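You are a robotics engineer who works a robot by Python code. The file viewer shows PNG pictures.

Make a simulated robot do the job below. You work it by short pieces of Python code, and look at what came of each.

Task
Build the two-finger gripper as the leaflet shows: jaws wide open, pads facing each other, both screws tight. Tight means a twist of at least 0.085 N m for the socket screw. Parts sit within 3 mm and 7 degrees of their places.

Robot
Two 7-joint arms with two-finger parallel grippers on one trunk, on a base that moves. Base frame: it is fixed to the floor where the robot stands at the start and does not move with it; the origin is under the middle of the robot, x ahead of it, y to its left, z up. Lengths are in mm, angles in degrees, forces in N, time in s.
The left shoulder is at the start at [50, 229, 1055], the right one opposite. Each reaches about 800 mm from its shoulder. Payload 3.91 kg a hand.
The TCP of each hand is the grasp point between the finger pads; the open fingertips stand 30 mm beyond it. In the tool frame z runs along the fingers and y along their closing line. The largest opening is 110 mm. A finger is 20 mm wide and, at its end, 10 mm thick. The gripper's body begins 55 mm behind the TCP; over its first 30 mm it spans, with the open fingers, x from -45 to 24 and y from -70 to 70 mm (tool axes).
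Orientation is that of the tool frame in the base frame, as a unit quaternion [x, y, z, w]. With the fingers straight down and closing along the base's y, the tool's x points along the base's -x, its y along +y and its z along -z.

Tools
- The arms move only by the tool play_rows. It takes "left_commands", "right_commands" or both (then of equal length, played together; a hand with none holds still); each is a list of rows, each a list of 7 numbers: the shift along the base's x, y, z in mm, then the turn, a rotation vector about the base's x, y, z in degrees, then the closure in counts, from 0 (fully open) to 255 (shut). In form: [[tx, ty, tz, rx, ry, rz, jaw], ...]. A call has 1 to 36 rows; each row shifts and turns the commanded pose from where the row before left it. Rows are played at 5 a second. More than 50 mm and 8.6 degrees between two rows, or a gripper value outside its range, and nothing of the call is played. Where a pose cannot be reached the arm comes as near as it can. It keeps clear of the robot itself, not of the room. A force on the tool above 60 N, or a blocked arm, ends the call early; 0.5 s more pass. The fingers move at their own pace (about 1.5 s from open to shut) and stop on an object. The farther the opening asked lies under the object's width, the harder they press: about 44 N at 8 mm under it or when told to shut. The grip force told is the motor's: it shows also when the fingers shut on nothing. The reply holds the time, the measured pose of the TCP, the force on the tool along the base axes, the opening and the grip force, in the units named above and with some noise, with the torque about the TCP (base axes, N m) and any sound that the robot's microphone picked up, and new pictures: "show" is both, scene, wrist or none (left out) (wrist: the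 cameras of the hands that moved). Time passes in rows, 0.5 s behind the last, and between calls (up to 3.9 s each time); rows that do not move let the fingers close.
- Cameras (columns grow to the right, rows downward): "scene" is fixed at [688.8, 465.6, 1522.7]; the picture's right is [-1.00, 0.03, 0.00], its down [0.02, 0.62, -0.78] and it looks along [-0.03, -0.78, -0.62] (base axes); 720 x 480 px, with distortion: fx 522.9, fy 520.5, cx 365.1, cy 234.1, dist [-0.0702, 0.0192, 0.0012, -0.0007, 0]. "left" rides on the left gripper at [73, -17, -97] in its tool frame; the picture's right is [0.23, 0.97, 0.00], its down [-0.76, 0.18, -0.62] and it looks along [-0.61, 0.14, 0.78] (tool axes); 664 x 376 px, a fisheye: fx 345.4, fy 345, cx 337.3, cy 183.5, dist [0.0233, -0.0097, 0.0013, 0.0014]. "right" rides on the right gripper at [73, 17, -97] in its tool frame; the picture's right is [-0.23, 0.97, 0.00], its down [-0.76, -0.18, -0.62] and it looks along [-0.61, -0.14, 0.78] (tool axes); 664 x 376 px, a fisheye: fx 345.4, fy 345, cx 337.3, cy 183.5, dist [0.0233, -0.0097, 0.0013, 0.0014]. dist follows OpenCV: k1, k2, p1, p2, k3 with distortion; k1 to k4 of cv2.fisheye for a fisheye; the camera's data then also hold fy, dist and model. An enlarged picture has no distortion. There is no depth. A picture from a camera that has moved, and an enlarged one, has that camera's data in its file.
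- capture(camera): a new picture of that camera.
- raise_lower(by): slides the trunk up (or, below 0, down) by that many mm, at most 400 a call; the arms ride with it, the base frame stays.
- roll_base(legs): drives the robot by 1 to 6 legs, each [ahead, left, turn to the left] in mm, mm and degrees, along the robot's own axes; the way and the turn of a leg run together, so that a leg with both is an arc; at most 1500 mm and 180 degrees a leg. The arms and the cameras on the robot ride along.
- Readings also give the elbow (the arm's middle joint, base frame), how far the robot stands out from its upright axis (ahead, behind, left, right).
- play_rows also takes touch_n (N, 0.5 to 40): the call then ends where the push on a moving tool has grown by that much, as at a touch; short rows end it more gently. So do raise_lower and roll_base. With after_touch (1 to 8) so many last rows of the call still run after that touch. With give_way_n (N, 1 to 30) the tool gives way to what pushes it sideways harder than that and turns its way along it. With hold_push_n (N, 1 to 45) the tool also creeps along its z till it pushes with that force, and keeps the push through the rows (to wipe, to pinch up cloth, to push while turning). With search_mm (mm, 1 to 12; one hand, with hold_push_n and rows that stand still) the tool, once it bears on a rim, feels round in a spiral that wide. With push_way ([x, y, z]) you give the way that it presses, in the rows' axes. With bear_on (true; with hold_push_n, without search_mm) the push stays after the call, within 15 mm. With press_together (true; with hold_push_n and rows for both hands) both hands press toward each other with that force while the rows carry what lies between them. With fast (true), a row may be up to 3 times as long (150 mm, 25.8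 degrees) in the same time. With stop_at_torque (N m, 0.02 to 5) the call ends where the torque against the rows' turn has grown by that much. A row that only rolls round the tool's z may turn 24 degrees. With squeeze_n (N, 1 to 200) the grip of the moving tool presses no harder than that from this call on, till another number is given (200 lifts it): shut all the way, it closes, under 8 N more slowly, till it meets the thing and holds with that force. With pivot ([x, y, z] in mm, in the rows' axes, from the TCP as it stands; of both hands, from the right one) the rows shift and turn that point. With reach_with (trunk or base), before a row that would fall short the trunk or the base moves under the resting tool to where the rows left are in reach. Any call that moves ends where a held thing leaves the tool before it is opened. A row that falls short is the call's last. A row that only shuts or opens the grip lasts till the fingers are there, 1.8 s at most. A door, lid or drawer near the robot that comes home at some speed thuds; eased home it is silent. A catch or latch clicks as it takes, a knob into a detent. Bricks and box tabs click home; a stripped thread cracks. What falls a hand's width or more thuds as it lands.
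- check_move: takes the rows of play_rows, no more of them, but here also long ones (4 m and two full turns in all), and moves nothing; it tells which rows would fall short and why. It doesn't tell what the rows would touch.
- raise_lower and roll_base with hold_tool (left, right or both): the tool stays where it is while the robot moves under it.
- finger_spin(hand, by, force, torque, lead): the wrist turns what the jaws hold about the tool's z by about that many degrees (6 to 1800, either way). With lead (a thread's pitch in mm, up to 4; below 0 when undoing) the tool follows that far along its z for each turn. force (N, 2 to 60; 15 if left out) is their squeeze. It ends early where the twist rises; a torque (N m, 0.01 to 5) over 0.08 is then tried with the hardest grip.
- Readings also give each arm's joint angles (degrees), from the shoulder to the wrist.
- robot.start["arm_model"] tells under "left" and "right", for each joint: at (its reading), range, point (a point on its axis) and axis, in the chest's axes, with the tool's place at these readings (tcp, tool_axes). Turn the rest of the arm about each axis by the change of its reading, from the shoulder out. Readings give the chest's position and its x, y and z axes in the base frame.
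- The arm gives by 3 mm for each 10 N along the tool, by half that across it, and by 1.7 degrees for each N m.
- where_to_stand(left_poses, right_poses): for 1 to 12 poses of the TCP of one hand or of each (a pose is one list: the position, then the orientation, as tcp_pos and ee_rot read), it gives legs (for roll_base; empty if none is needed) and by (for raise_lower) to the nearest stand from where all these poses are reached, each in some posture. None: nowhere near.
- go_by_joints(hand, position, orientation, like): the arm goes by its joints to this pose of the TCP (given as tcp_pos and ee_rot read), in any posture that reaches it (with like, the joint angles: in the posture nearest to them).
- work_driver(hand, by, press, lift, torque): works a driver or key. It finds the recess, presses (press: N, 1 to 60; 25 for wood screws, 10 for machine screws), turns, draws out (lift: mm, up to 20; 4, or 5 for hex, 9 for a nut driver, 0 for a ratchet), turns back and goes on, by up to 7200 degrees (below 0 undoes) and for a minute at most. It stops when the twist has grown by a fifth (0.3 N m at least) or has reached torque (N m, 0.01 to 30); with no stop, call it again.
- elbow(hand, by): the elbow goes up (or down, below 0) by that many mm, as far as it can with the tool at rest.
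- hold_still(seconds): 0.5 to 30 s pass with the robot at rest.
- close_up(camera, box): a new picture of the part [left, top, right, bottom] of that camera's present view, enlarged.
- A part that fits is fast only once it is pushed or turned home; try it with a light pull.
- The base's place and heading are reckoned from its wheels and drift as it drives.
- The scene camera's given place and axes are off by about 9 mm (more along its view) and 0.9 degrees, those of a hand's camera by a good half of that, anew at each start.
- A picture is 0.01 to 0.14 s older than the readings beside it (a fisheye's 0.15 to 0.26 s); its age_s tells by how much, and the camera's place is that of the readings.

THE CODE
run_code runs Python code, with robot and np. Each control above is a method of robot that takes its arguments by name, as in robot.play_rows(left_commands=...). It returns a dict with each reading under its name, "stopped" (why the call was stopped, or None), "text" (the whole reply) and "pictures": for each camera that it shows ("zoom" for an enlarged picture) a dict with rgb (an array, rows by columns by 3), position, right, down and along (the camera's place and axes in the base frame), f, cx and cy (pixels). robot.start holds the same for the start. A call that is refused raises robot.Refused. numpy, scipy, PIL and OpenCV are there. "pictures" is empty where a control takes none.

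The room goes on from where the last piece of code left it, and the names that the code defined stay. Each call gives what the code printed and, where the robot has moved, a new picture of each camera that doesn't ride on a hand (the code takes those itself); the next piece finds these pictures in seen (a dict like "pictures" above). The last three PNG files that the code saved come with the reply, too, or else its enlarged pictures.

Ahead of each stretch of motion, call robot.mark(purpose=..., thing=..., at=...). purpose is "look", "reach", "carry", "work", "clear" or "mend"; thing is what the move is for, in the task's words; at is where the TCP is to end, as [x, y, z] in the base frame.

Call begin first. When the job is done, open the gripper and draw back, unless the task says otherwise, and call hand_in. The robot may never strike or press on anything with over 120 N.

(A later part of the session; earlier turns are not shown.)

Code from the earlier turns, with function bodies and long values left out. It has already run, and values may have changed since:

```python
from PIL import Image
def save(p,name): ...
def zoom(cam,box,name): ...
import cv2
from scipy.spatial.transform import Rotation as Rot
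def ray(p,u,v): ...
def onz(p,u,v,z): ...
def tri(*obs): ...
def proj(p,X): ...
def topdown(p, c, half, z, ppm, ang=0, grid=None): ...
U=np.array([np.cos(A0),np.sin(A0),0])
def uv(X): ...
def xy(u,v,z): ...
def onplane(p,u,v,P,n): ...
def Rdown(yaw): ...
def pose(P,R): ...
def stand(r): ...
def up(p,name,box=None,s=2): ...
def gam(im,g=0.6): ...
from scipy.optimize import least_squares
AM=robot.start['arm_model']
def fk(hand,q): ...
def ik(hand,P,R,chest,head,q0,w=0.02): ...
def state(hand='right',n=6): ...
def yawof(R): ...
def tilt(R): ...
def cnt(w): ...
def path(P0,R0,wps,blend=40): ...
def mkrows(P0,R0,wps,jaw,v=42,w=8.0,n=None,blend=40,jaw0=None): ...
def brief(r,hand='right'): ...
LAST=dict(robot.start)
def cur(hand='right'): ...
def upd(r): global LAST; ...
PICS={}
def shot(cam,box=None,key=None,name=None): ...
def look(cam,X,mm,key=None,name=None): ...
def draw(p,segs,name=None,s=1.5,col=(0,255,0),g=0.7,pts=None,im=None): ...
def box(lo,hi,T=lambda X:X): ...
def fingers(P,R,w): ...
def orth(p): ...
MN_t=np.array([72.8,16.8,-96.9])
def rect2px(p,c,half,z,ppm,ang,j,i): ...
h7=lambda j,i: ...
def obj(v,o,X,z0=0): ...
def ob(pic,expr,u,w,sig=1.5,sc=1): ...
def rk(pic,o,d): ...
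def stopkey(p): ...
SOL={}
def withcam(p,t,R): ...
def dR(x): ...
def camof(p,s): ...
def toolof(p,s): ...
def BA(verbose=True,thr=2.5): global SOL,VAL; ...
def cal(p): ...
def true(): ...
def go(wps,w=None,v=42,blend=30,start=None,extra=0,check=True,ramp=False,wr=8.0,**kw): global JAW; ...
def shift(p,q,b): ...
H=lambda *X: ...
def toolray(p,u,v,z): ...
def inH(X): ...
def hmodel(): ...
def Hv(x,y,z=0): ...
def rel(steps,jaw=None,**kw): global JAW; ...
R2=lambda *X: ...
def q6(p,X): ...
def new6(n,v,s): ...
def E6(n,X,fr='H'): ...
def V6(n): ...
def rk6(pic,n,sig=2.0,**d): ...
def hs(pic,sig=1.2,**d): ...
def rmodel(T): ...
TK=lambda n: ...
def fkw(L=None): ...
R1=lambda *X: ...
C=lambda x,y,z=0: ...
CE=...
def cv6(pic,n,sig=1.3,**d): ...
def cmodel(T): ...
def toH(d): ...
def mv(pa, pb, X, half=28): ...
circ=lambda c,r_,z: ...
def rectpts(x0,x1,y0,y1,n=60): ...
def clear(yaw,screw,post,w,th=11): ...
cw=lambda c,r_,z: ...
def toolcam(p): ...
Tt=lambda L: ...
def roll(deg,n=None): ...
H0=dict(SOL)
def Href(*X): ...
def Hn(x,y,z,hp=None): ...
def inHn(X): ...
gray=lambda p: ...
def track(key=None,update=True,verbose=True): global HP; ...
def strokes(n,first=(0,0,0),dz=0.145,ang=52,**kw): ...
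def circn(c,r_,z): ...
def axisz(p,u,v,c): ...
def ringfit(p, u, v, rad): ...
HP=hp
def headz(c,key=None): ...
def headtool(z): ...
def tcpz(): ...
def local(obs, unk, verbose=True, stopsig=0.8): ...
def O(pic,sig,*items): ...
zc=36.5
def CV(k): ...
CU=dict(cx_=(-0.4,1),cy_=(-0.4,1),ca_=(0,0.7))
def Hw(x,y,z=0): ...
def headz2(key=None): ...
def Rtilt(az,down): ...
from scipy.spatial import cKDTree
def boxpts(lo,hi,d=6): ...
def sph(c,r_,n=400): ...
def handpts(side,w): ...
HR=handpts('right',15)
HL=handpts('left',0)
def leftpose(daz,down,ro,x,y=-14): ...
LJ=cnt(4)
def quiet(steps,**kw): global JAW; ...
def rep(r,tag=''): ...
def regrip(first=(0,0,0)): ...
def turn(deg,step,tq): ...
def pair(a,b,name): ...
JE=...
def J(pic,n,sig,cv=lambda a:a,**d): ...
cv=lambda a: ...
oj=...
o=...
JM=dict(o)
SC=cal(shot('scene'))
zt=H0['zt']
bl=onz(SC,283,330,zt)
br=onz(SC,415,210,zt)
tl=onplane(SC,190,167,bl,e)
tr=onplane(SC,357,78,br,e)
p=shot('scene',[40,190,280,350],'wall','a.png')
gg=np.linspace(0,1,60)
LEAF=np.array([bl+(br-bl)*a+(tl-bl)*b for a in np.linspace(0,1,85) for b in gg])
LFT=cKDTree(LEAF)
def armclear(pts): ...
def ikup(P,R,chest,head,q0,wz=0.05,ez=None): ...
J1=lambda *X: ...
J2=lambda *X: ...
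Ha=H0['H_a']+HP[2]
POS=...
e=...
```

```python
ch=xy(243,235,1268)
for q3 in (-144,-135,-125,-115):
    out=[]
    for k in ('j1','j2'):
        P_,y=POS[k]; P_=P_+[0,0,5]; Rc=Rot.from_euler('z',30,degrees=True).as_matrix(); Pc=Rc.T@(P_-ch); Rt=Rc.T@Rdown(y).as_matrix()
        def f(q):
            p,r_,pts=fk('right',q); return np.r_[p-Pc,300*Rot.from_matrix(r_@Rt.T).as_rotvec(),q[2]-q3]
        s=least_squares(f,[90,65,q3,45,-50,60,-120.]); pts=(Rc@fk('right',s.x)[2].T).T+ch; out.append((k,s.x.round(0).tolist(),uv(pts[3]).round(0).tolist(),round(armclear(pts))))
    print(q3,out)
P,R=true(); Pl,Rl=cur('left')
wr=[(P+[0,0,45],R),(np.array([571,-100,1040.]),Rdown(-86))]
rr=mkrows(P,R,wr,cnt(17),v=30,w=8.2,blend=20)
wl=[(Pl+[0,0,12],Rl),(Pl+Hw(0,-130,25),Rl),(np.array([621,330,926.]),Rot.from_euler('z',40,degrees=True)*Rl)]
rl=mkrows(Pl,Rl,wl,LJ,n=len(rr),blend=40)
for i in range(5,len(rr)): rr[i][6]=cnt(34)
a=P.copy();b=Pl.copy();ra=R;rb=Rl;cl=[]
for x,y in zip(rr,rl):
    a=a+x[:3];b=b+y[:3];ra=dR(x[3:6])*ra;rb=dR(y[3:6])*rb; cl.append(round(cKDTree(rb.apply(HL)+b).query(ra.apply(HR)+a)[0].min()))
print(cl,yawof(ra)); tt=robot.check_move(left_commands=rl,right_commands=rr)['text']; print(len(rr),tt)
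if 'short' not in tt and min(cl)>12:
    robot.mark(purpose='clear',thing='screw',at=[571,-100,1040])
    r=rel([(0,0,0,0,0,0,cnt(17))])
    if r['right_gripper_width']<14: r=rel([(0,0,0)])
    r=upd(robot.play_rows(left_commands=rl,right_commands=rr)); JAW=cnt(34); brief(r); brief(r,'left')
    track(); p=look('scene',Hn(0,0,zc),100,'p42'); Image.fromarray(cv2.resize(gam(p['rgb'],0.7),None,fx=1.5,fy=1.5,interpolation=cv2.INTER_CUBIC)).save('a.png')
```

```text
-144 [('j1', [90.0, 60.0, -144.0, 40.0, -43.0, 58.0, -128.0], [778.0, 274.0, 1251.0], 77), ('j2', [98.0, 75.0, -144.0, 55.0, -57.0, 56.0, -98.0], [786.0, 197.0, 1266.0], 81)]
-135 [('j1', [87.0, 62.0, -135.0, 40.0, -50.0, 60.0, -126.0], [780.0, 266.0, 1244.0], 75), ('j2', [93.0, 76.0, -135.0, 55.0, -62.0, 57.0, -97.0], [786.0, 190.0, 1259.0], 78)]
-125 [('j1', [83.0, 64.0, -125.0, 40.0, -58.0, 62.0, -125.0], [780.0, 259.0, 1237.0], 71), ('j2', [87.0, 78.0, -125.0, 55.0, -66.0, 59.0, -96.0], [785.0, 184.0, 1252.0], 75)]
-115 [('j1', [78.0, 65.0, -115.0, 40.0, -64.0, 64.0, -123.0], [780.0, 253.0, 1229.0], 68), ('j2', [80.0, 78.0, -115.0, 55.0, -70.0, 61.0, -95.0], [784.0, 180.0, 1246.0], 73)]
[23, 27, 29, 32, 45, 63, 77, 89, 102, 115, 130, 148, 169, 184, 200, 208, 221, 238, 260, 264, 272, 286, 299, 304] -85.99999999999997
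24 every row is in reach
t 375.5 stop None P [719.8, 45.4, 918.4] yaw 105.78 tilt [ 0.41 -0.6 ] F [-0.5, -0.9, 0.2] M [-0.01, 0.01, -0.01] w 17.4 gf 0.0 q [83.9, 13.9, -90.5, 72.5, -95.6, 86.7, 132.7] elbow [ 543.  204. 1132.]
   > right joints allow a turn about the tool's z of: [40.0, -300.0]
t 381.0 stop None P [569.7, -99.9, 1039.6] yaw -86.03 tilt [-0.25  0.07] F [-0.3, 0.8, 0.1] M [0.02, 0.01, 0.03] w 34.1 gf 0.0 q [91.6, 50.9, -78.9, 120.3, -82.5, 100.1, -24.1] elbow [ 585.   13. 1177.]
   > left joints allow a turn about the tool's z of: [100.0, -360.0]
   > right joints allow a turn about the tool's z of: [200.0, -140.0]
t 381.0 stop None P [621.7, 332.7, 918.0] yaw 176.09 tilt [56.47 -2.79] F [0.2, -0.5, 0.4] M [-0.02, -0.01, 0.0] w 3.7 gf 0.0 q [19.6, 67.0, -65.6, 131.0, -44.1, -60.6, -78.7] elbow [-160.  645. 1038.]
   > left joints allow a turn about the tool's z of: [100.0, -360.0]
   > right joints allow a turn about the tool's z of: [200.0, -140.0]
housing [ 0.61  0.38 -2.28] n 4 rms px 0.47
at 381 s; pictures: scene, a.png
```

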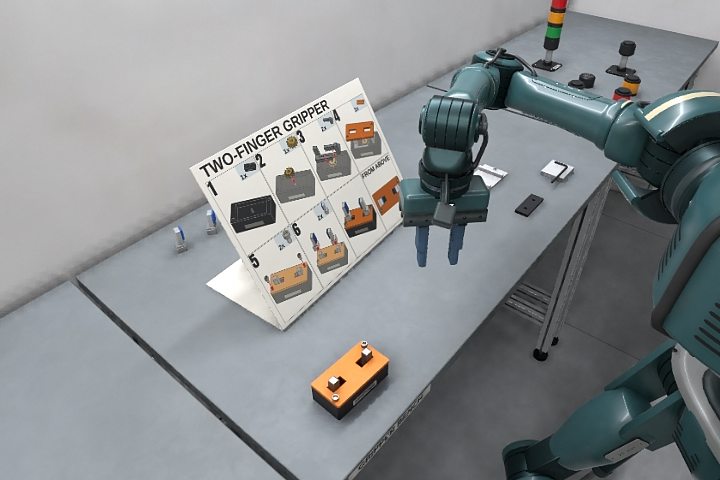

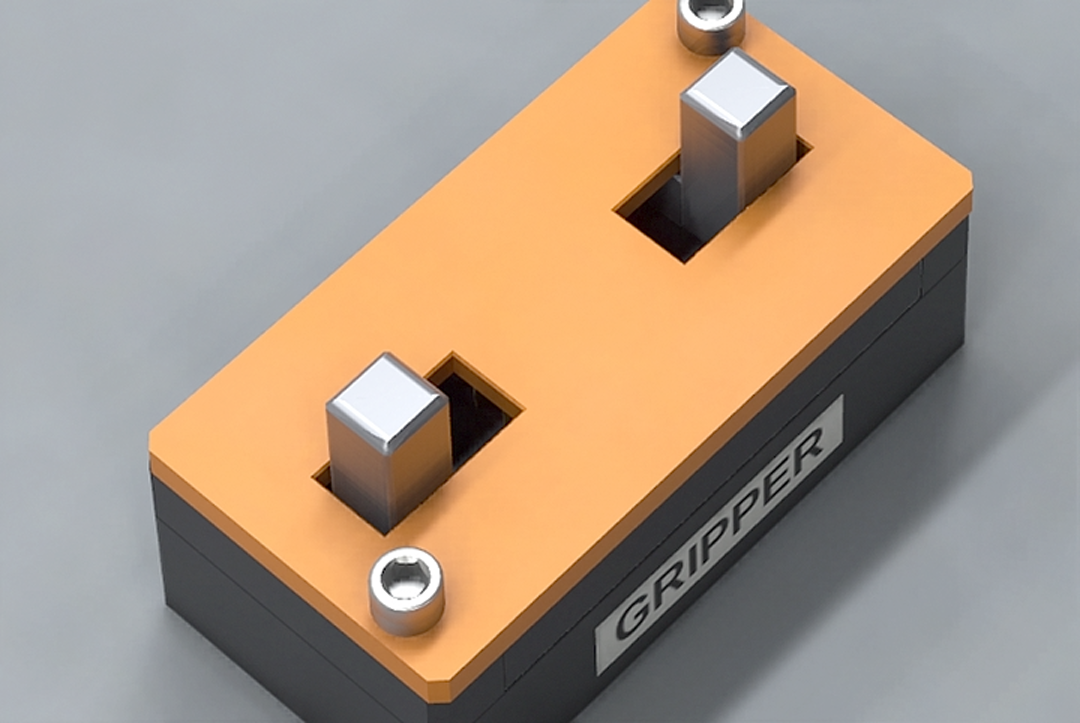

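```python
robot.mark(purpose='reach',thing='jaw',at=list(POS['j1'][0]))
print(LAST['trunk travel left (down, up)'],LAST['chest position'])
by=min(1266-LAST['chest position'][2],LAST['trunk travel left (down, up)'][1]-8)
r=upd(robot.raise_lower(by=float(by))); print(r['stopped'],r['chest position'])
r=upd(robot.roll_base(legs=[[125,-107,30]])); brief(r); print(r['robot x, y, heading'],r['chest position'],uv(r['chest position']),r['chest axes'],r['trunk travel left (down, up)'])
shot('right',None,'p43','a.png')
```

```text
[-382.0, 121.0] [191.8, 88.7, 1166.1]
None [192.3, 88.6, 1261.3]
t 384.8 stop None P [756.0, 42.5, 1141.3] yaw -56.05 tilt [-0.26  0.01] F [-0.8, 0.2, 0.2] M [0.01, -0.02, -0.01] w 34.1 gf 0.1 q [93.2, 50.9, -80.0, 120.1, -81.6, 99.7, -24.1] elbow [ 763.  327. 1277.]
[334.4, 13.5, 29.6] [335.0, 16.4, 1261.9] [ 243.28  230.89 1261.9 ] [[0.8696, 0.4938, 0.0003], [-0.4938, 0.8696, -0.0003], [-0.0004, 0.0001, 1.0]] [-481.0, 22.0]
at 385 s; pictures: scene, a.png
```

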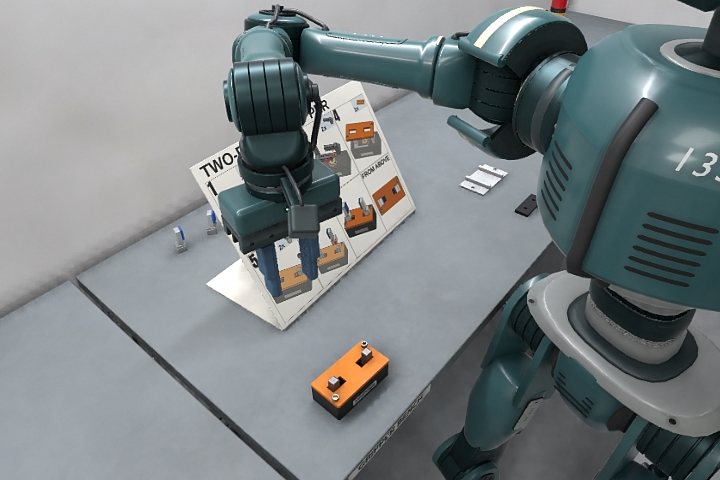

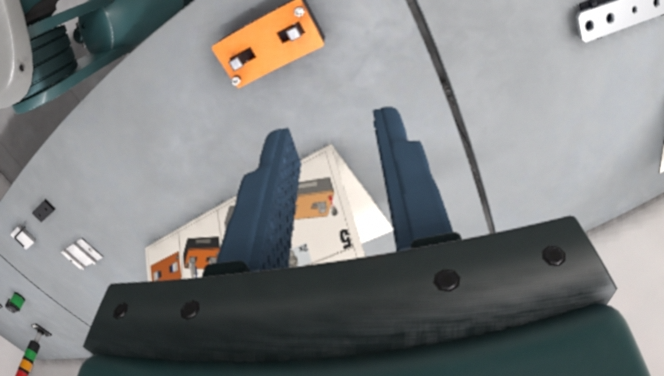

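```python
P,R=true()
p=look('scene',P-[0,0,25],70,'p43_sc'); Image.fromarray(gam(p['rgb'],0.7)).save('a.png')
p=shot('right',[205,0,330,95],'p43_w'); Image.fromarray(gam(p['rgb'],0.8)).save('b.png')
```

```text
at 385 s; pictures: a.png, b.png
```

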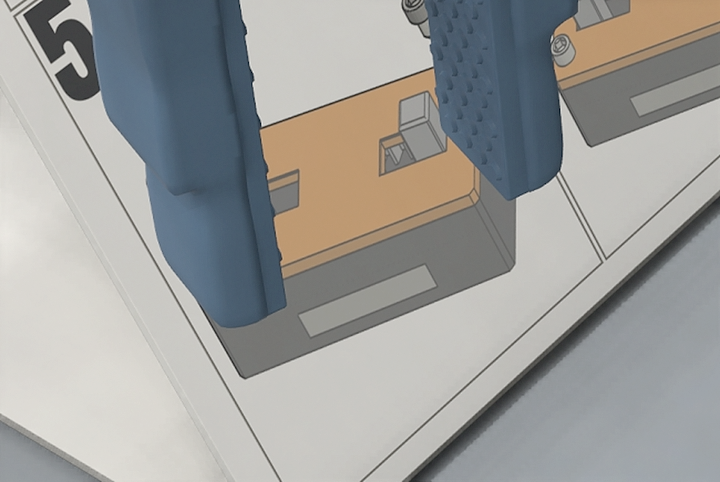

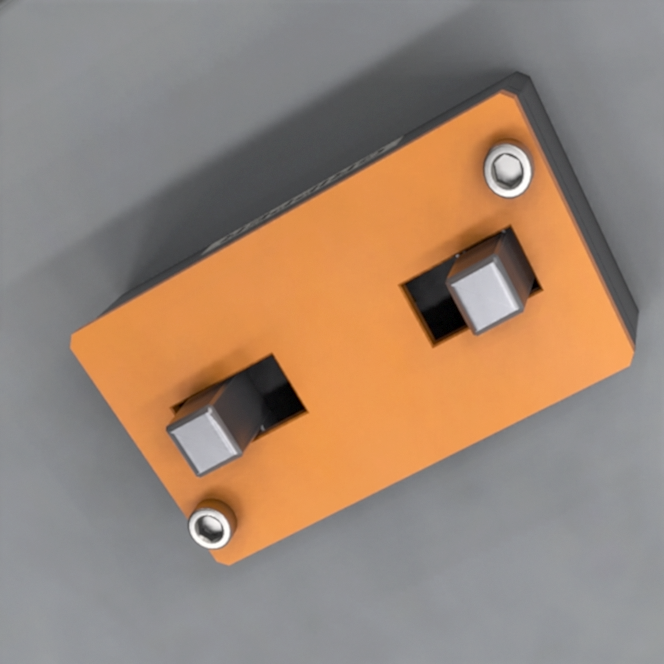

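```python
import inspect
print(CE); print(CU); print(JE); print(JM); print(POS); print(HP,H0)
print({k:v for k,v in SOL.items() if isinstance(k,str)})
print({k:v for k,v in LAST.items() if k not in('text','pictures')})
for k in ['p43_sc','p43_w','p42']:
    Image.fromarray(gam(np.asarray(PICS[k]['rgb']),0.7)).save(k+'.png'); print(k,PICS[k]['rgb'].shape)
```

```text
C': np.float64(0.06323479549557735), 'c1x': np.float64(-2.2301818945544145), 'c1y': np.float64(1.579278169030261), 'c1z': np.float64(60.26212258112636), 'c1A': np.float64(-0.07376082432842164), 'c1B': np.float64(-0.012294651236253794), 'c1C': np.float64(0.2054834819972155), 'c2x': np.float64(1.2684711678292746), 'c2y': np.float64(1.116850037559958), 'c2z': np.float64(38.97783804547299), 'c2A': np.float64(-0.08292875662608117), 'c2B': np.float64(-0.18217922548621399), 'c2C': np.float64(0.19340858670907835), 'c3x': np.float64(-0.3837186166095318), 'c3y': np.float64(-0.682356655730429), 'c3z': np.float64(36.61026991624443), 'c3A': np.float64(0.097440225998681), 'c3B': np.float64(0.0038042491092781803), 'c3C': np.float64(0.003482895170761401), 'B_x': np.float64(321.537180443), 'B_y': np.float64(-414.11698378090284), 'B_a': np.float64(-131.16644023658833), 'bh': np.float64(6.645498168119182), 'bw': np.float64(29.837680183181973), 'bl': np.float64(80.32492947263691), 'sc': array([ -2.29,  -1.19, -11.32,  -0.12,  -0.48,   0.03]), 'mt': array([ 1.75,  0.7 , -0.88,  0.01,  0.23,  0.02]), ('p', 1.9): array([-0.45, -0.74, -0.71, -0.01,  0.09, -0.03]), ('p', 0.0): array([ 0.28, -0.57, -0.2 , -0.14, -0.04, -0.07]), ('p', 10.21): array([-1.02,  2.27,  1.05,  0.03, -0.01,  0.29]), ('p', 10.4): array([-0.15, -0.09,  0.23,  0.  ,  0.  , -0.  ]), ('p', 11.81): array([ 0.08, -0.97,  2.14,  0.01, -0.1 ,  0.09]), ('p', 12.0): array([-0.44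, -0.02,  0.19,  0.01,  0.01, -0.  ]), ('p', 18.0): array([ 0.01,  0.38, -0.29, -0.09, -0.05,  0.01]), ('p', 25.5): array([ 0.1 ,  0.29,  0.11, -0.03,  0.04, -0.05]), ('p', 32.9): array([ 0.41, -0.49, -0.33,  0.05, -0.02, -0.05]), ('p', 37.0): array([-0.55,  0.18, -0.02, -0.03,  0.03,  0.05]), ('p', 44.7): array([ 0.47,  0.49, -0.54,  0.05,  0.01,  0.01]), ('p', 50.3): array([ 0.24, -0.42,  1.26, -0.07,  0.01, -0.07]), ('p', 58.6): array([ 0.38,  0.36, -0.33, -0.07,  0.08,  0.03]), ('p', 65.1): array([-0.61, -0.31, -0.36, -0.09,  0.1 ,  0.03]), ('p', 67.7): array([-0.51,  0.78, -0.5 , -0.12,  0.09, -0.01]), ('p', 70.8): array([-0.09, -0.  , -0.28, -0.12, -0.01,  0.03]), ('p', 74.9): array([-0.29,  0.17,  0.53, -0.03, -0.01,  0.03]), ('p', 83.1): array([ 0.75, -0.1 ,  0.36, -0.01,  0.04, -0.04])}
{'zt': np.float64(850.291709025003), 'hH': np.float64(31.25961565469385), 'hx': np.float64(48.064466395769486), 'hy': np.float64(16.967716868462805), 'px': np.float64(41.80670124580762), 'py': np.float64(22.82621928005443), 'Hy': np.float64(27.813129083941718), 'Hx': np.float64(53.92700920894654), 'pd': np.float64(10.153427360668495), 'ph': np.float64(8.795160501145354), 'H_x': np.float64(698.6446581867327), 'H_y': np.float64(-1.5704803881517946), 'H_a': np.float64(-131.17659435956776), 'C_x': np.float64(382.26116829861684), 'C_y': np.float64(-561.4054278481577), 'C_a': np.float64(-131.27847758563945), 'C_z': np.float64(18.580298186388376), 'so': np.float64(42.351412848464825), 'si': np.float64(15.835774095854358), 'sy': np.float64(6.883468512969557), 'R1_x': np.float64(535.2765556916626), 'R1_y': np.float64(-306.9505462188282), 'R1_a': np.float64(-56.29854163457847), 'R2_x': np.float64(530.3178875104423), 'R2_y': np.float64(-147.19972069115758), 'R2_a': np.float64(-156.74167281609752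), 'rp': np.float64(5.752276222808868), 'rl': np.float64(49.32529438361104), 'ry0': np.float64(14.600116508635832), 'ry1': np.float64(22.103656646604612), 'rhb': np.float64(9.358827097315215), 'rhp': np.float64(29.424220392074616), 'rt0': np.float64(-44.89908471483986), 'ryt': np.float64(10.082161772911352), 'G_x': np.float64(455.75630756777787), 'G_y': np.float64(-625.2972705743277), 'G_a': np.float64(18.701216014997968), 'gh': np.float64(9.864396815244316), 'gr': np.float64(13.872497756194505), 'SA_x': np.float64(293.04581073864233), 'SA_y': np.float64(-469.6244628495827), 'SB_x': np.float64(319.9313945138715), 'SB_y': np.float64(-439.2696115893153), 'S_z': np.float64(14.366518776238237), 'fa': np.float64(9.638295744082347), 'fd': np.float64(0.8070362306290984), 'fe': np.float64(0.10321069196498067), 'G2_x': np.float64(496.36587606010556), 'G2_y': np.float64(-429.86323485648944), 'G2_a': np.float64(22.7534082137716), 'gx': np.float64(0.13457581792189516), 'gy': np.float64(0.16780518406483616), 'gz': np.float64(20.45601528707193), 'ga': np.float64(14.960776381109595), 'k1x': np.float64(35.38343358769926), 'k1y': np.float64(-0.3151844009190954), 'k1z': np.float64(33.54989659272797), 'k1A': np.float64(0.8092404774307203), 'k1B': np.float64(0.17400177902498543), 'k1C': np.float64(0.2514054519547608), 'g3x': np.float64(0.18115711015735939), 'g3y': np.float64(-0.5309178685771795), 'k2x': np.float64(-36.2204424386929), 'k2y': np.float64(-1.5318477556740104), 'k2z': np.float64(32.170217074025665), 'k2A': np.float64(180.30039671877444), 'k2B': np.float64(0.4940992949793382), 'k2C': np.float64(0.45972528978967825), 'ct': np.float64(5.0561229395940686), 'k3x': np.float64(34.26601980069957), 'k3y': np.float64(0.2833280288459528), 'k3z': np.float64(21.3991009067398), 'k3A': np.float64(-0.1472642639879147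), 'k3B': np.float64(-0.0030344627723336757), 'k3C': np.float64(-0.0015065140010160727), 'k4x': np.float64(-35.5929656097215), 'k4y': np.float64(0.8898279972357102), 'k4z': np.float64(21.452440714347183), 'k4A': np.float64(179.48718893460273), 'k4B': np.float64(-0.14495341781304374), 'k4C': np.float64(0.06323479549557735), 'c1x': np.float64(-2.2301818945544145), 'c1y': np.float64(1.579278169030261), 'c1z': np.float64(60.26212258112636), 'c1A': np.float64(-0.07376082432842164), 'c1B': np.float64(-0.012294651236253794), 'c1C': np.float64(0.2054834819972155), 'c2x': np.float64(1.2684711678292746), 'c2y': np.float64(1.116850037559958), 'c2z': np.float64(38.97783804547299), 'c2A': np.float64(-0.08292875662608117), 'c2B': np.float64(-0.18217922548621399), 'c2C': np.float64(0.19340858670907835), 'c3x': np.float64(-0.3837186166095318), 'c3y': np.float64(-0.682356655730429), 'c3z': np.float64(36.61026991624443), 'c3A': np.float64(0.097440225998681), 'c3B': np.float64(0.0038042491092781803), 'c3C': np.float64(0.003482895170761401), 'B_x': np.float64(321.537180443), 'B_y': np.float64(-414.11698378090284), 'B_a': np.float64(-131.16644023658833), 'bh': np.float64(6.645498168119182), 'bw': np.float64(29.837680183181973), 'bl': np.float64(80.32492947263691), 'sc': array([ -2.29,  -1.19, -11.32,  -0.12,  -0.48,   0.03]), 'mt': array([ 1.75,  0.7 , -0.88,  0.01,  0.23,  0.02]), 'J1_x': np.float64(1033.022753047368), 'J1_y': np.float64(-330.5541084101376), 'J1_a': np.float64(-146.12376296085046), 'J2_x': np.float64(981.3091513807393), 'J2_y': np.float64(-386.30575625910205), 'J2_a': np.float64(-173.43337736877106), 'jb': np.float64(9.338166199876428), 'jh': np.float64(17.03521876559864), 'jx0': np.float64(-2.797023509366654), 'jx1': np.float64(6.2004175589377395), 'jy': np.float64(7.80394555374401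), 'jt': np.float64(49.60365860235095), 'jp': np.float64(10.184290147836858), 'jz': np.float64(26.419646093463264)}
{'stopped': None, 'time_s': 384.8, 'left_tcp_pos': [584.6, 442.3, 1018.5], 'left_ee_rot': [0.741, 0.178, 0.63, -0.153], 'left_force': [0.3, -0.1, 0.1], 'left_moment': [0.0, 0.03, 0.02], 'left_gripper_width': 3.7, 'left_gripper_force': 0.0, 'left_joint angles': [21.9, 67.8, -67.7, 131.7, -43.4, -61.3, -78.4], 'left_elbow': [178.4, 515.3, 1139.4], 'right_tcp_pos': [756.0, 42.5, 1141.3], 'right_ee_rot': [0.47, 0.883, -0.001, -0.002], 'right_force': [-0.8, 0.2, 0.2], 'right_moment': [0.01, -0.02, -0.01], 'right_gripper_width': 34.1, 'right_gripper_force': 0.1, 'right_joint angles': [93.2, 50.9, -80.0, 120.1, -81.6, 99.7, -24.1], 'right_elbow': [792.0, -249.9, 1276.6], 'trunk travel left (down, up)': [-481.0, 22.0], 'robot x, y, heading': [334.4, 13.5, 29.6], 'stands out': [459.0, 295.0, 574.0, 519.0], 'chest position': [335.0, 16.4, 1261.9], 'chest axes': [[0.8696, 0.4938, 0.0003], [-0.4938, 0.8696, -0.0003], [-0.0004, 0.0001, 1.0]]}
p43_sc (482, 720, 3)
p43_w (664, 664, 3)
p42 (482, 720, 3)
at 385 s; pictures: p43_sc.png, p43_w.png, p42.png
```

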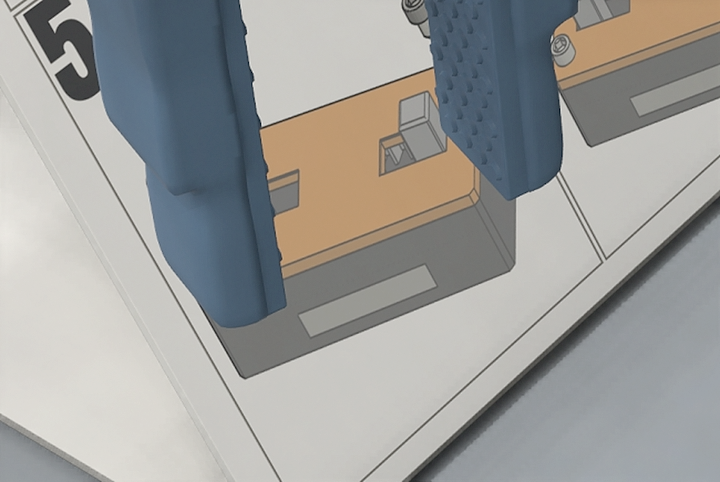

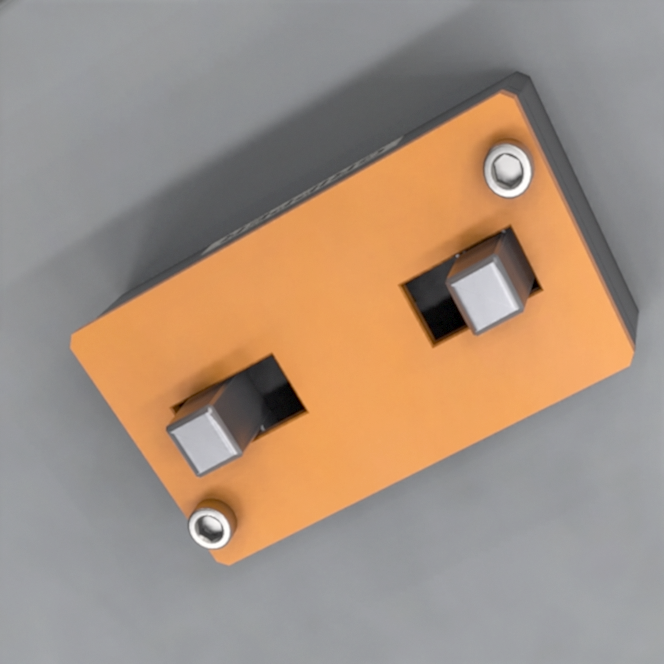

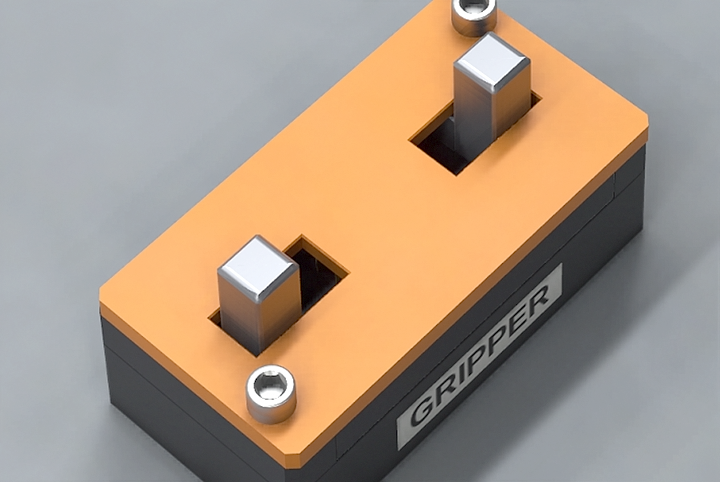

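```python
print(CE); print(CU); print(JE); print(JM); print(POS); print(HP)
p=shot('scene',None,'p44','a.png')
p=look('scene',xy(780,120,990),200,'p44b','b.png')
```

```text
{'hLF': '(-hx,-hy,0)', 'hRB': '(hx,hy,0)', 'LoF': '(-so,-sy,0)', 'LoB': '(-so,sy,0)', 'LiB': '(-si,sy,0)', 'LiF': '(-si,-sy,0)', 'RiF': '(si,-sy,0)', 'RiB': '(si,sy,0)', 'RoB': '(so,sy,0)', 'RoF': '(so,-sy,0)', 'cLF': '(-Hx,-Hy+2,0)', 'cLF0': '(-Hx,-Hy+2,-ct)', 'cRF': '(Hx-2,-Hy,0)', 'cLF2': '(-Hx+2,-Hy,0)', 'cLF20': '(-Hx+2,-Hy,-ct)', 'cRF2': '(Hx,-Hy+2,0)', 'cRB': '(Hx-2,Hy,0)', 'cRB2': '(Hx,Hy-2,0)', 'cLB2': '(-Hx+2,Hy,0)', 'cLB': '(-Hx,Hy-2,0)'}
{'cx_': (-0.4, 1), 'cy_': (-0.4, 1), 'ca_': (0, 0.7)}
{'b1': '(-jb,-jb,0)', 'b2': '(jb,-jb,0)', 'b3': '(jb,jb,0)', 'b4': '(-jb,jb,0)', 'h1': '(-jb,-jb,jh)', 'h2': '(jb,-jb,jh)', 'h3': '(jb,jb,jh)', 'h4': '(-jb,jb,jh)', 't1': '(jx0,-jy,jt)', 't2': '(jx1,-jy,jt)', 't3': '(jx1,jy,jt)', 't4': '(jx0,jy,jt)', 'p2': '(jp,-jy,jt)', 'p3': '(jp,jy,jt)', 'q2': '(jp,-jy,jz)', 'q3': '(jp,jy,jz)', 'f1': '(jx0,-jy,jh)', 'f4': '(jx0,jy,jh)'}
{'J1_x': np.float64(1033.022753047368), 'J1_y': np.float64(-330.5541084101376), 'J1_a': np.float64(-146.12376296085046), 'J2_x': np.float64(981.3091513807393), 'J2_y': np.float64(-386.30575625910205), 'J2_a': np.float64(-173.43337736877106), 'jb': np.float64(9.338166199876428), 'jh': np.float64(17.03521876559864), 'jx0': np.float64(-2.797023509366654), 'jx1': np.float64(6.2004175589377395), 'jy': np.float64(7.80394555374401), 'jt': np.float64(49.60365860235095), 'jp': np.float64(10.184290147836858), 'jz': np.float64(26.419646093463264)}
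{'j1': (array([1029.95, -332.62,  910.29]), np.float64(-56.123762960850456)), 'j2': (array([ 977.63, -386.73,  910.29]), np.float64(-83.43337736877106)), 'pL': (array([720.16,  20.67, 948.29]), np.float64(-43.37229262625959)), 'pR': (array([676.89, -25.12, 948.29]), np.float64(-223.3722926262596))}
[ 0.61  0.38 -2.28]
at 385 s; pictures: a.png, b.png
```

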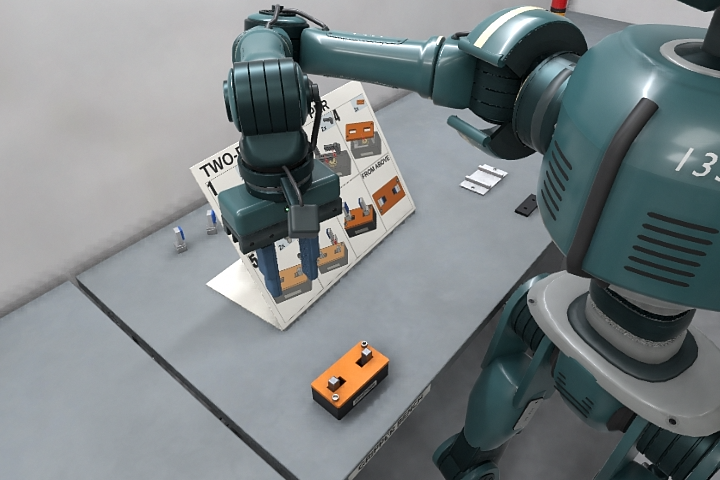

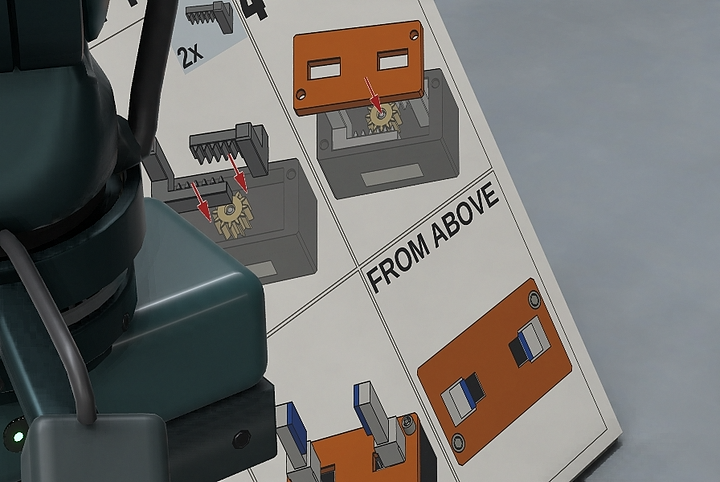

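```python
track('p44h')
obs=O('p43_sc',1.5,('F(1,-1)',508,200),('F(-1,-1)',441,129),('F(1,1)',287,305))
obs+=O('p43_w',2,(CV('cLF2'),502,92),(CV('cLF'),516,97),(CV('cLB'),634,350),(CV('cLB2'),629,365),(CV('cRF'),72,334),(CV('cRF2'),69,347),(CV('cRB2'),214,560),(CV('cRB'),229,565),(CV('LiF'),399,284),(CV('LiB'),434,348),(CV('LoF'),512,225),(CV('LoB'),543,290),(CV('RiF'),273,352),(CV('RiB'),309,412))
```

```text
housing [ 0.64  0.42 -2.29] n 4 rms px 0.45
at 385 s; pictures: 783_zoom.png
```

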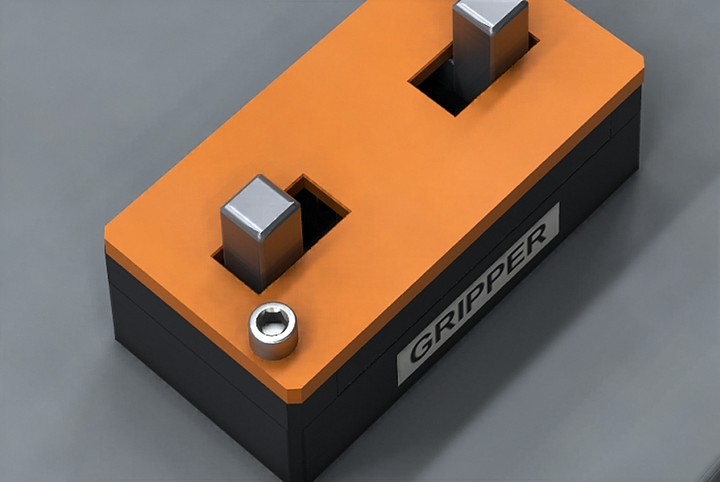

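```python
src=inspect.getsource(local).replace("def local(obs,unk,verbose=True,stopsig=0.8):","def local2(obs,unk,verbose=True,stopsig=0.8,yawsig=.12):").replace("[stopsig]*3+[.12]*3","[stopsig,stopsig,0.8]+[.12,.12,yawsig]").replace("wp[0]['position'])/stopsig","wp[0]['position'])/[stopsig,stopsig,0.8]").replace(".as_rotvec())/0.12]",".as_rotvec())/[.12,.12,yawsig]]")
exec(src)
obs2=obs+O('p43_w',2,('H(plx,ply,pz)',487,295),('H(prx,pry,pz)',205,441))+O('p42',1.5,('H(plx,ply,pz)',387/1.5,398/1.5),('H(prx,pry,pz)',738/1.5,91/1.5))
unk={'cx_':(-0.4,.4),'cy_':(-0.7,.4),'ca_':(0,0.3),'plx':(-35,2),'ply':(0,2),'prx':(35,2),'pry':(0,2),'pz':(51.4,1)}
print([ (k,PICS[k]['st']['time_s']) for k in ['p42','p43_sc','p43_w']])
o=local2(obs2,unk,stopsig=8,yawsig=1.0)
print(true()[0],yawof(true()[1]),cur()[0],PICS['p43_w']['position']-cur()[1].apply(MN_t))
```

```text
[('p42', 381.0), ('p43_sc', 384.8), ('p43_w', 384.8)]
rms 1.72 tool [188.84 138.75  96.15   0.01  -0.02  29.24] [0.39 2.34 2.21] cx_ 2.21(0.13), cy_ -3.19(0.11), ca_ -0.35(0.13), plx -34.57(0.50), ply -1.42(0.41), prx 33.51(0.58), pry -2.14(0.43), pz 51.99(0.68)
  off p43_w H(plx,ply,pz) [12.92  1.34]
  off p43_w H(prx,pry,pz) [13.98  0.6 ]
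[ 756.5    42.08 1140.31] -56.0937034964379 [ 756.    42.5 1141.3] [ 756.99   41.74 1139.27]
at 385 s; pictures: none, as the robot has not moved
```

```python
SOL.pop(('p',381.0),None)
PICS['q42']=PICS['p42']
obs2=obs+O('p43_w',2,('H(plx,ply,pz)',487,295),('H(prx,pry,pz)',205,441))+O('q42',1.5,('H(plx,ply,pz)',387/1.5,398/1.5),('H(prx,pry,pz)',738/1.5,91/1.5))
o=local2(obs2,unk,stopsig=8,yawsig=1.0)
print(true()[0],yawof(true()[1]),cur()[0],PICS['p43_w']['position']-cur()[1].apply(MN_t))
```

```text
rms 0.52 tool [ 1.95  0.15 -1.96 -0.02 -0.18  0.35] [0.17 0.48 0.45] cx_ -0.17(0.27), cy_ -1.12(0.30), ca_ -0.06(0.22), plx -34.54(0.40), ply -0.62(0.42), prx 33.59(0.49), pry -1.20(0.44), pz 51.16(0.73)
[ 757.95   42.65 1139.34] -55.69625825050675 [ 756.    42.5 1141.3] [ 756.99   41.74 1139.27]
at 385 s; pictures: none, as the robot has not moved
```

```python
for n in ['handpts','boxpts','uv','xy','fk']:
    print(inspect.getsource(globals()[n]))
print(type(HR),np.shape(HR), np.min(HR,0), np.max(HR,0))
print(LEAF.shape, uv(true()[0]))
E_=np.array([uv(x) for x in LEAF]); print(E_.min(0),E_.max(0))
```

```text
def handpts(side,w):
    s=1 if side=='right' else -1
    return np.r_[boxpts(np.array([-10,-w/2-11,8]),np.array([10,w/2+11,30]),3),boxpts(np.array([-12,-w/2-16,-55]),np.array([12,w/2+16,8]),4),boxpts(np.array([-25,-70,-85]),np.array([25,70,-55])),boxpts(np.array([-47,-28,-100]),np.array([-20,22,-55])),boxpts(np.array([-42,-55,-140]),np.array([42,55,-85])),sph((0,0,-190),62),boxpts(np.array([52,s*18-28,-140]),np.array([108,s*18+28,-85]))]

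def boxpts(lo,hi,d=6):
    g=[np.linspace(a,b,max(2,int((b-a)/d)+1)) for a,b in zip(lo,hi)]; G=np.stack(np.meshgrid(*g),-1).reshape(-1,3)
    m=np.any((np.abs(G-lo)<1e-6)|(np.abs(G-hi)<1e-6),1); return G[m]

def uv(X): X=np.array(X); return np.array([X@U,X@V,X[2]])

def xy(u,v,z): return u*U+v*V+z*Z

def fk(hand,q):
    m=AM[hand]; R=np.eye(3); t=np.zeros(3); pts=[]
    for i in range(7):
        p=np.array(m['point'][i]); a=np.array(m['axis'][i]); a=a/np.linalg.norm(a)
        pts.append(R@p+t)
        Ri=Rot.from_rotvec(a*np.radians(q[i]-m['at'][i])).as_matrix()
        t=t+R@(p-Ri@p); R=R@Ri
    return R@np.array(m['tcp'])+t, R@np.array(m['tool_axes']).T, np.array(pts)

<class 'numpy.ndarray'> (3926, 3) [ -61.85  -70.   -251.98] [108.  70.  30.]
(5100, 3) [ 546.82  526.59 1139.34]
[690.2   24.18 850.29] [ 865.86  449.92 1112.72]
at 385 s; pictures: none, as the robot has not moved
```

```python
DRF=np.array([1.4,0.5,0.]); DRY=0.35
HP34=handpts('right',34)
def sweepchk(P,R,wps,blend,pts=None,q=None,ez=None):
    pts=HP34 if pts is None else pts
    pp=path(P,R,wps,blend); out=[]; q=np.array(LAST['right_joint angles']) if q is None else q
    for i,(p_,r_) in enumerate(pp[::6]+[pp[-1]]):
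        W=p_+r_.apply(pts); d=LFT.query(W)[0].min(); wall=1087-(W@U).max()
        q,e,ap=ikup(p_,r_,np.array(LAST['chest position']),29.6,q,ez=ez or LAST['right_elbow'][2])
        out.append((*uv(p_),d,wall,armclear(ap),e,ap[3][2]))
    return np.array(out)
P,R=true()
g1=J1(3.7,0,0); y1=JM['J1_a']+90; R1=Rdown(y1)
ug,vg,_=uv(g1)
wps=[(xy(700,500,1192),R1),(xy(ug,vg,1192),R1),(xy(ug,vg,1000),R1)]
np.set_printoptions(linewidth=150)
print(sweepchk(P,R,wps,70).round(0))
rows=mkrows(P,R,wps,JAW,v=42,blend=70); print(len(rows)); print(robot.check_move(right_commands=rows)['text'])
```

```text
[[ 547.  527. 1139.  256.  479.  186.    0. 1277.]
 [ 560.  524. 1144.  247.  466.  184.    0. 1277.]
 [ 574.  522. 1149.  237.  452.  183.    0. 1277.]
 [ 587.  520. 1153.  227.  439.  181.    0. 1277.]
 [ 601.  517. 1158.  217.  425.  181.    0. 1277.]
 [ 614.  515. 1163.  207.  412.  180.    0. 1277.]
 [ 628.  513. 1167.  198.  398.  179.    0. 1277.]
 [ 655.  508. 1176.  178.  371.  178.    0. 1277.]
 [ 697.  499. 1186.  145.  329.  178.    0. 1277.]
 [ 739.  489. 1191.  109.  287.  178.    0. 1277.]
 [ 776.  479. 1192.   78.  250.  178.    0. 1277.]
 [ 801.  473. 1192.   60.  225.  178.    0. 1277.]
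 [ 826.  466. 1192.   50.  200.  178.    0. 1277.]
 [ 851.  459. 1192.   49.  175.  179.    0. 1277.]
 [ 876.  452. 1192.   52.  150.  179.    0. 1277.]
 [ 901.  446. 1192.   64.  125.  178.    0. 1277.]
 [ 926.  439. 1192.   82.  100.  178.    0. 1277.]
 [ 961.  429. 1187.  110.   65.  178.    0. 1277.]
 [ 986.  423. 1169.  127.   41.  178.    0. 1277.]
 [ 997.  420. 1136.  119.   29.  175.    0. 1276.]
 [ 998.  419. 1109.   96.   29.  170.    0. 1276.]
 [ 998.  419. 1091.   80.   29.  165.    0. 1276.]
 [ 998.  419. 1072.   66.   29.  159.    0. 1277.]
 [ 998.  419. 1053.   56.   29.  152.    0. 1277.]
 [ 998.  419. 1034.   50.   29.  144.    0. 1277.]
 [ 998.  419. 1016.   49.   29.  135.    0. 1277.]
 [ 998.  419. 1000.   50.   29.  128.    0. 1277.]]
18
every row is in reach
at 385 s; pictures: scene
```

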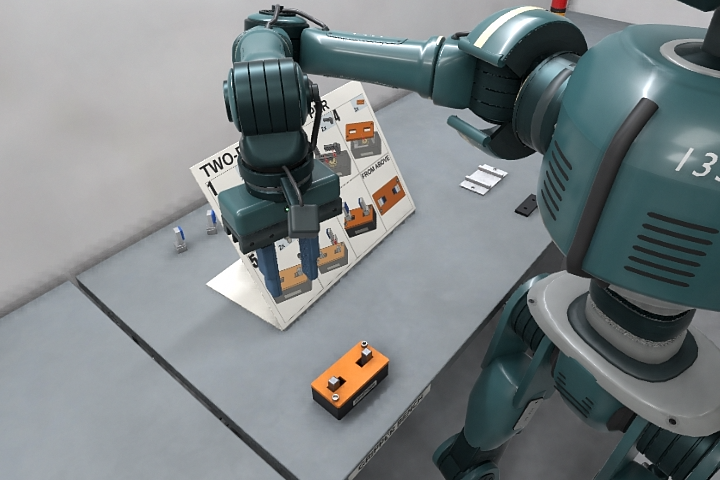

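```python
robot.mark(purpose='reach',thing='first jaw',at=[float(g1[0]),float(g1[1]),912.])
wps=[(xy(700,500,1192),R1),(xy(ug,vg,1192),R1),(xy(ug,vg,985),R1)]
r=go(wps,w=30,v=42,blend=70,start=(P,R),extra=2)
q=np.array(LAST['right_joint angles']); A=np.array(LAST['chest axes']).T; ap=(A@fk('right',q)[2].T).T+LAST['chest position']
print(q,uv(LAST['right_elbow']),armclear(ap),[uv(a).round(0) for a in ap])
shot('right',None,'p45_f','a.png'); look('scene',J1(0,0,70),200,'p45_sc','b.png')
```

```text
t 389.5 stop None P [1028.0, -332.1, 985.8] yaw -56.46 tilt [-0.11 -0.2 ] F [0.0, 0.1, -0.1] M [-0.02, -0.04, -0.02] w 30.6 gf 0.1 q [71.5, 71.3, -80.2, 49.9, -89.6, 80.4, -115.8] elbow [ 787.  210. 1226.]
   > right joints allow a turn about the tool's z of: [280.0, -50.0]
[  71.5   71.3  -80.2   49.9  -89.6   80.4 -115.8] [ 786.83  210.37 1225.7 ] 96.3266072542393 [array([ 415.,  223., 1262.]), array([ 475.,  201., 1262.]), array([ 568.,  198., 1252.]), array([ 784.,  211., 1227.]), array([ 862.,  268., 1211.]), array([ 995.,  419., 1177.]), array([ 995.,  419., 1122.])]
at 390 s; pictures: scene, a.png, b.png
```

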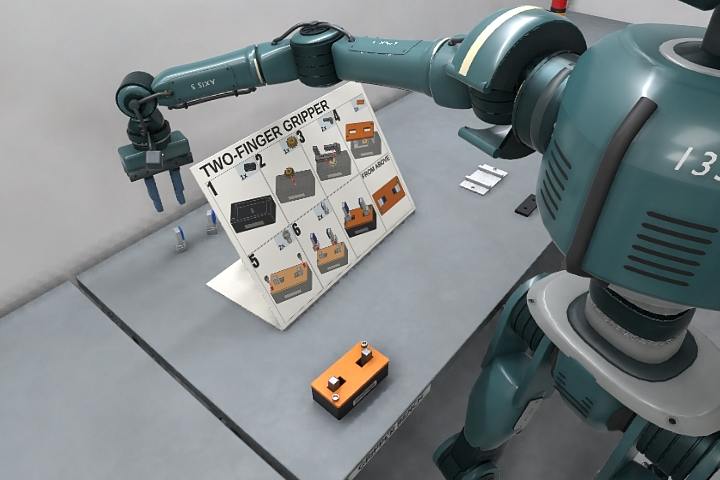

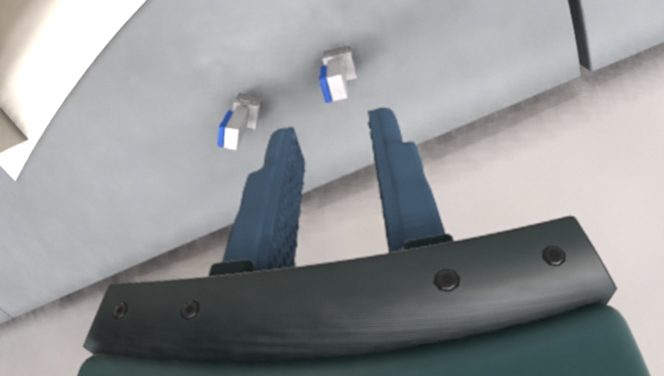

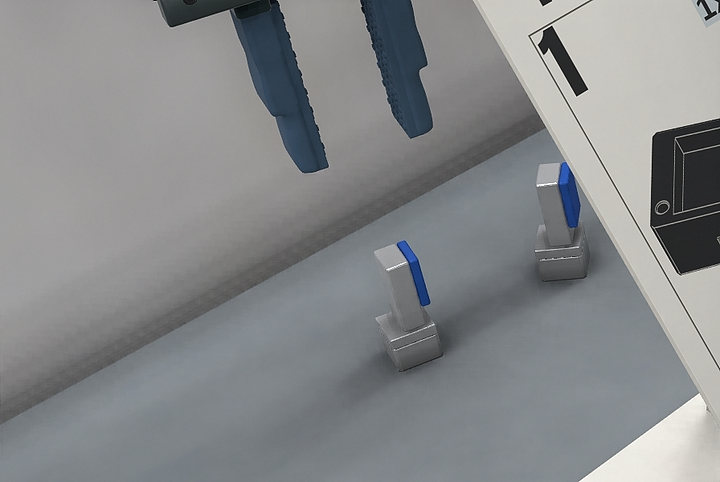

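```python
p=shot('right',[290,25,390,125],'p45_w','a.png')
p=shot('right',[190,70,290,170],'p45_w2','b.png')
p=look('scene',J1(0,0,62),150,'p45_sc','c.png')
def jmodel(Jf,m=JM):
    jb,jh,jx0,jx1,jy,jt,jp,jz=[m[k] for k in ['jb','jh','jx0','jx1','jy','jt','jp','jz']]
    def bx(x0,x1,y,z0,z1):
        c=[(x0,-y),(x1,-y),(x1,y),(x0,y)]
        return [np.array([Jf(a,b,z) for a,b in c+c[:1]]) for z in (z0,z1)]+[np.array([Jf(a,b,z0),Jf(a,b,z1)]) for a,b in c]
    return bx(-jb,jb,jb,0,jh)+bx(jx0,jx1,jy,jh,jt)+bx(jx1,jp,jy,jz,jt)
```

```text
at 390 s; pictures: a.png, b.png, c.png
```

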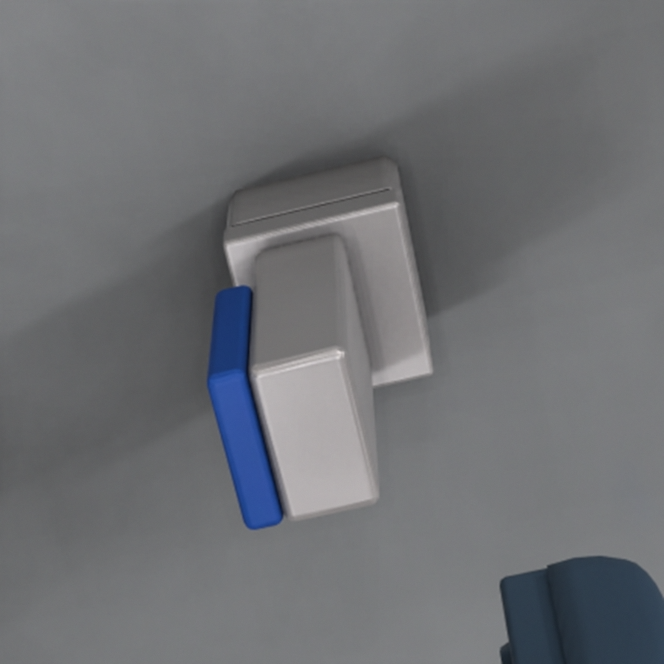

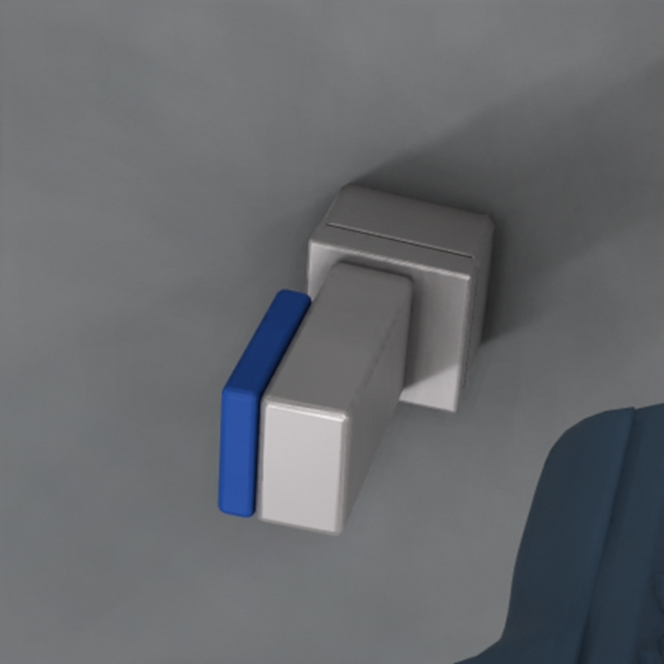

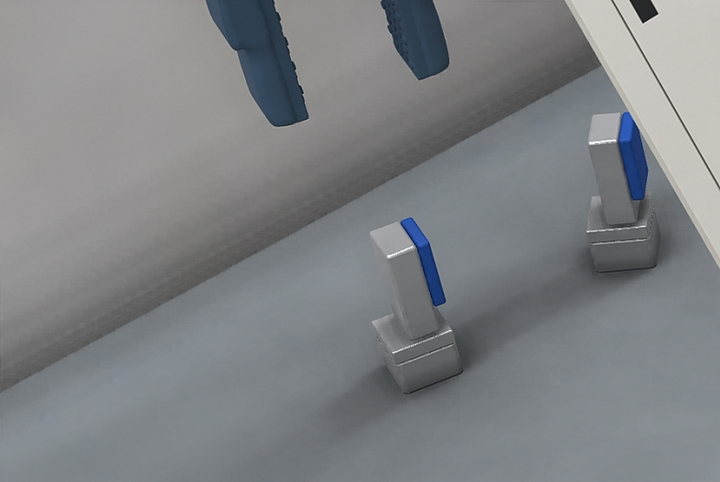

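```python
obs=J('p45_w','J1',2.5,h2=(223,241),h1=(400,201),h4=(433,374),t1=(345,346),t2=(251,368),t3=(287,521),t4=(380,502),p2=(207,376),p3=(246,531),q2=(217,288),b2=(229,193),b1=(396,155))
obs+=J('p45_w2','J2',2.5,h2=(309,238),h1=(474,277),h4=(457,411),t1=(350,411),t2=(262,399),t3=(258,521),t4=(341,535),p2=(222,390),p3=(219,513),q2=(282,289),b2=(345,183),b1=(495,216))
obs+=J('p45_sc','J1',1.5,t1=(385,256),t2=(416,246),t4=(369,232),t3=(400,222),h1=(391,352),h2=(455,332),h4=(372,321),b1=(405,394),b2=(464,373))
obs+=J('p45_sc','J2',1.5,t1=(587,143),t2=(619,140),t4=(591,115),t3=(622,113),h1=(587,231),b1=(595,272),b2=(657,267))
obs+=O('p45_sc',1.5,('F(1,1)',308,120),('F(1,-1)',420,79))
unk={k:(v,3 if k[0]=='J' else 1) for k,v in JM.items()}
o=local2(obs,unk,stopsig=3,yawsig=0.4)
JM2=dict(JM); JM2.update(o)
s_=dict(SOL); s_.update(JM2)
JA=lambda *X:obj(s_,'J1',X); JB=lambda *X:obj(s_,'J2',X)
draw(cal('p45_w'),jmodel(JA,JM2),'a.png',s=1.2); draw(cal('p45_w2'),jmodel(JB,JM2),'b.png',s=1.2); draw(cal('p45_sc'),jmodel(JA,JM2)+jmodel(JB,JM2),'c.png')
P,R=true(); print(P,yawof(R),tilt(R)); print(R.inv().apply(JA(3.7,0,49.6)-P))
```

```text
rms 0.62 tool [ 2.26  0.68  0.91  0.06 -0.08  0.1 ] [0.23 0.4  0.43] J1_x 1032.97(0.18), J1_y -331.09(0.32), J1_a -147.08(0.40), J2_x 981.36(0.22), J2_y -387.02(0.34), J2_a -173.10(0.49), jb 9.38(0.07), jh 16.51(0.30), jx0 -2.83(0.15), jx1 6.25(0.15), jy 7.76(0.08), jt 49.43(0.25), jp 10.29(0.14), jz 26.04(0.50)
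[1030.26 -331.42  986.71] -56.36472993521205 [-0.03 -0.14]
[-1.02 -1.1  86.82]
at 390 s; pictures: a.png, b.png, c.png
```

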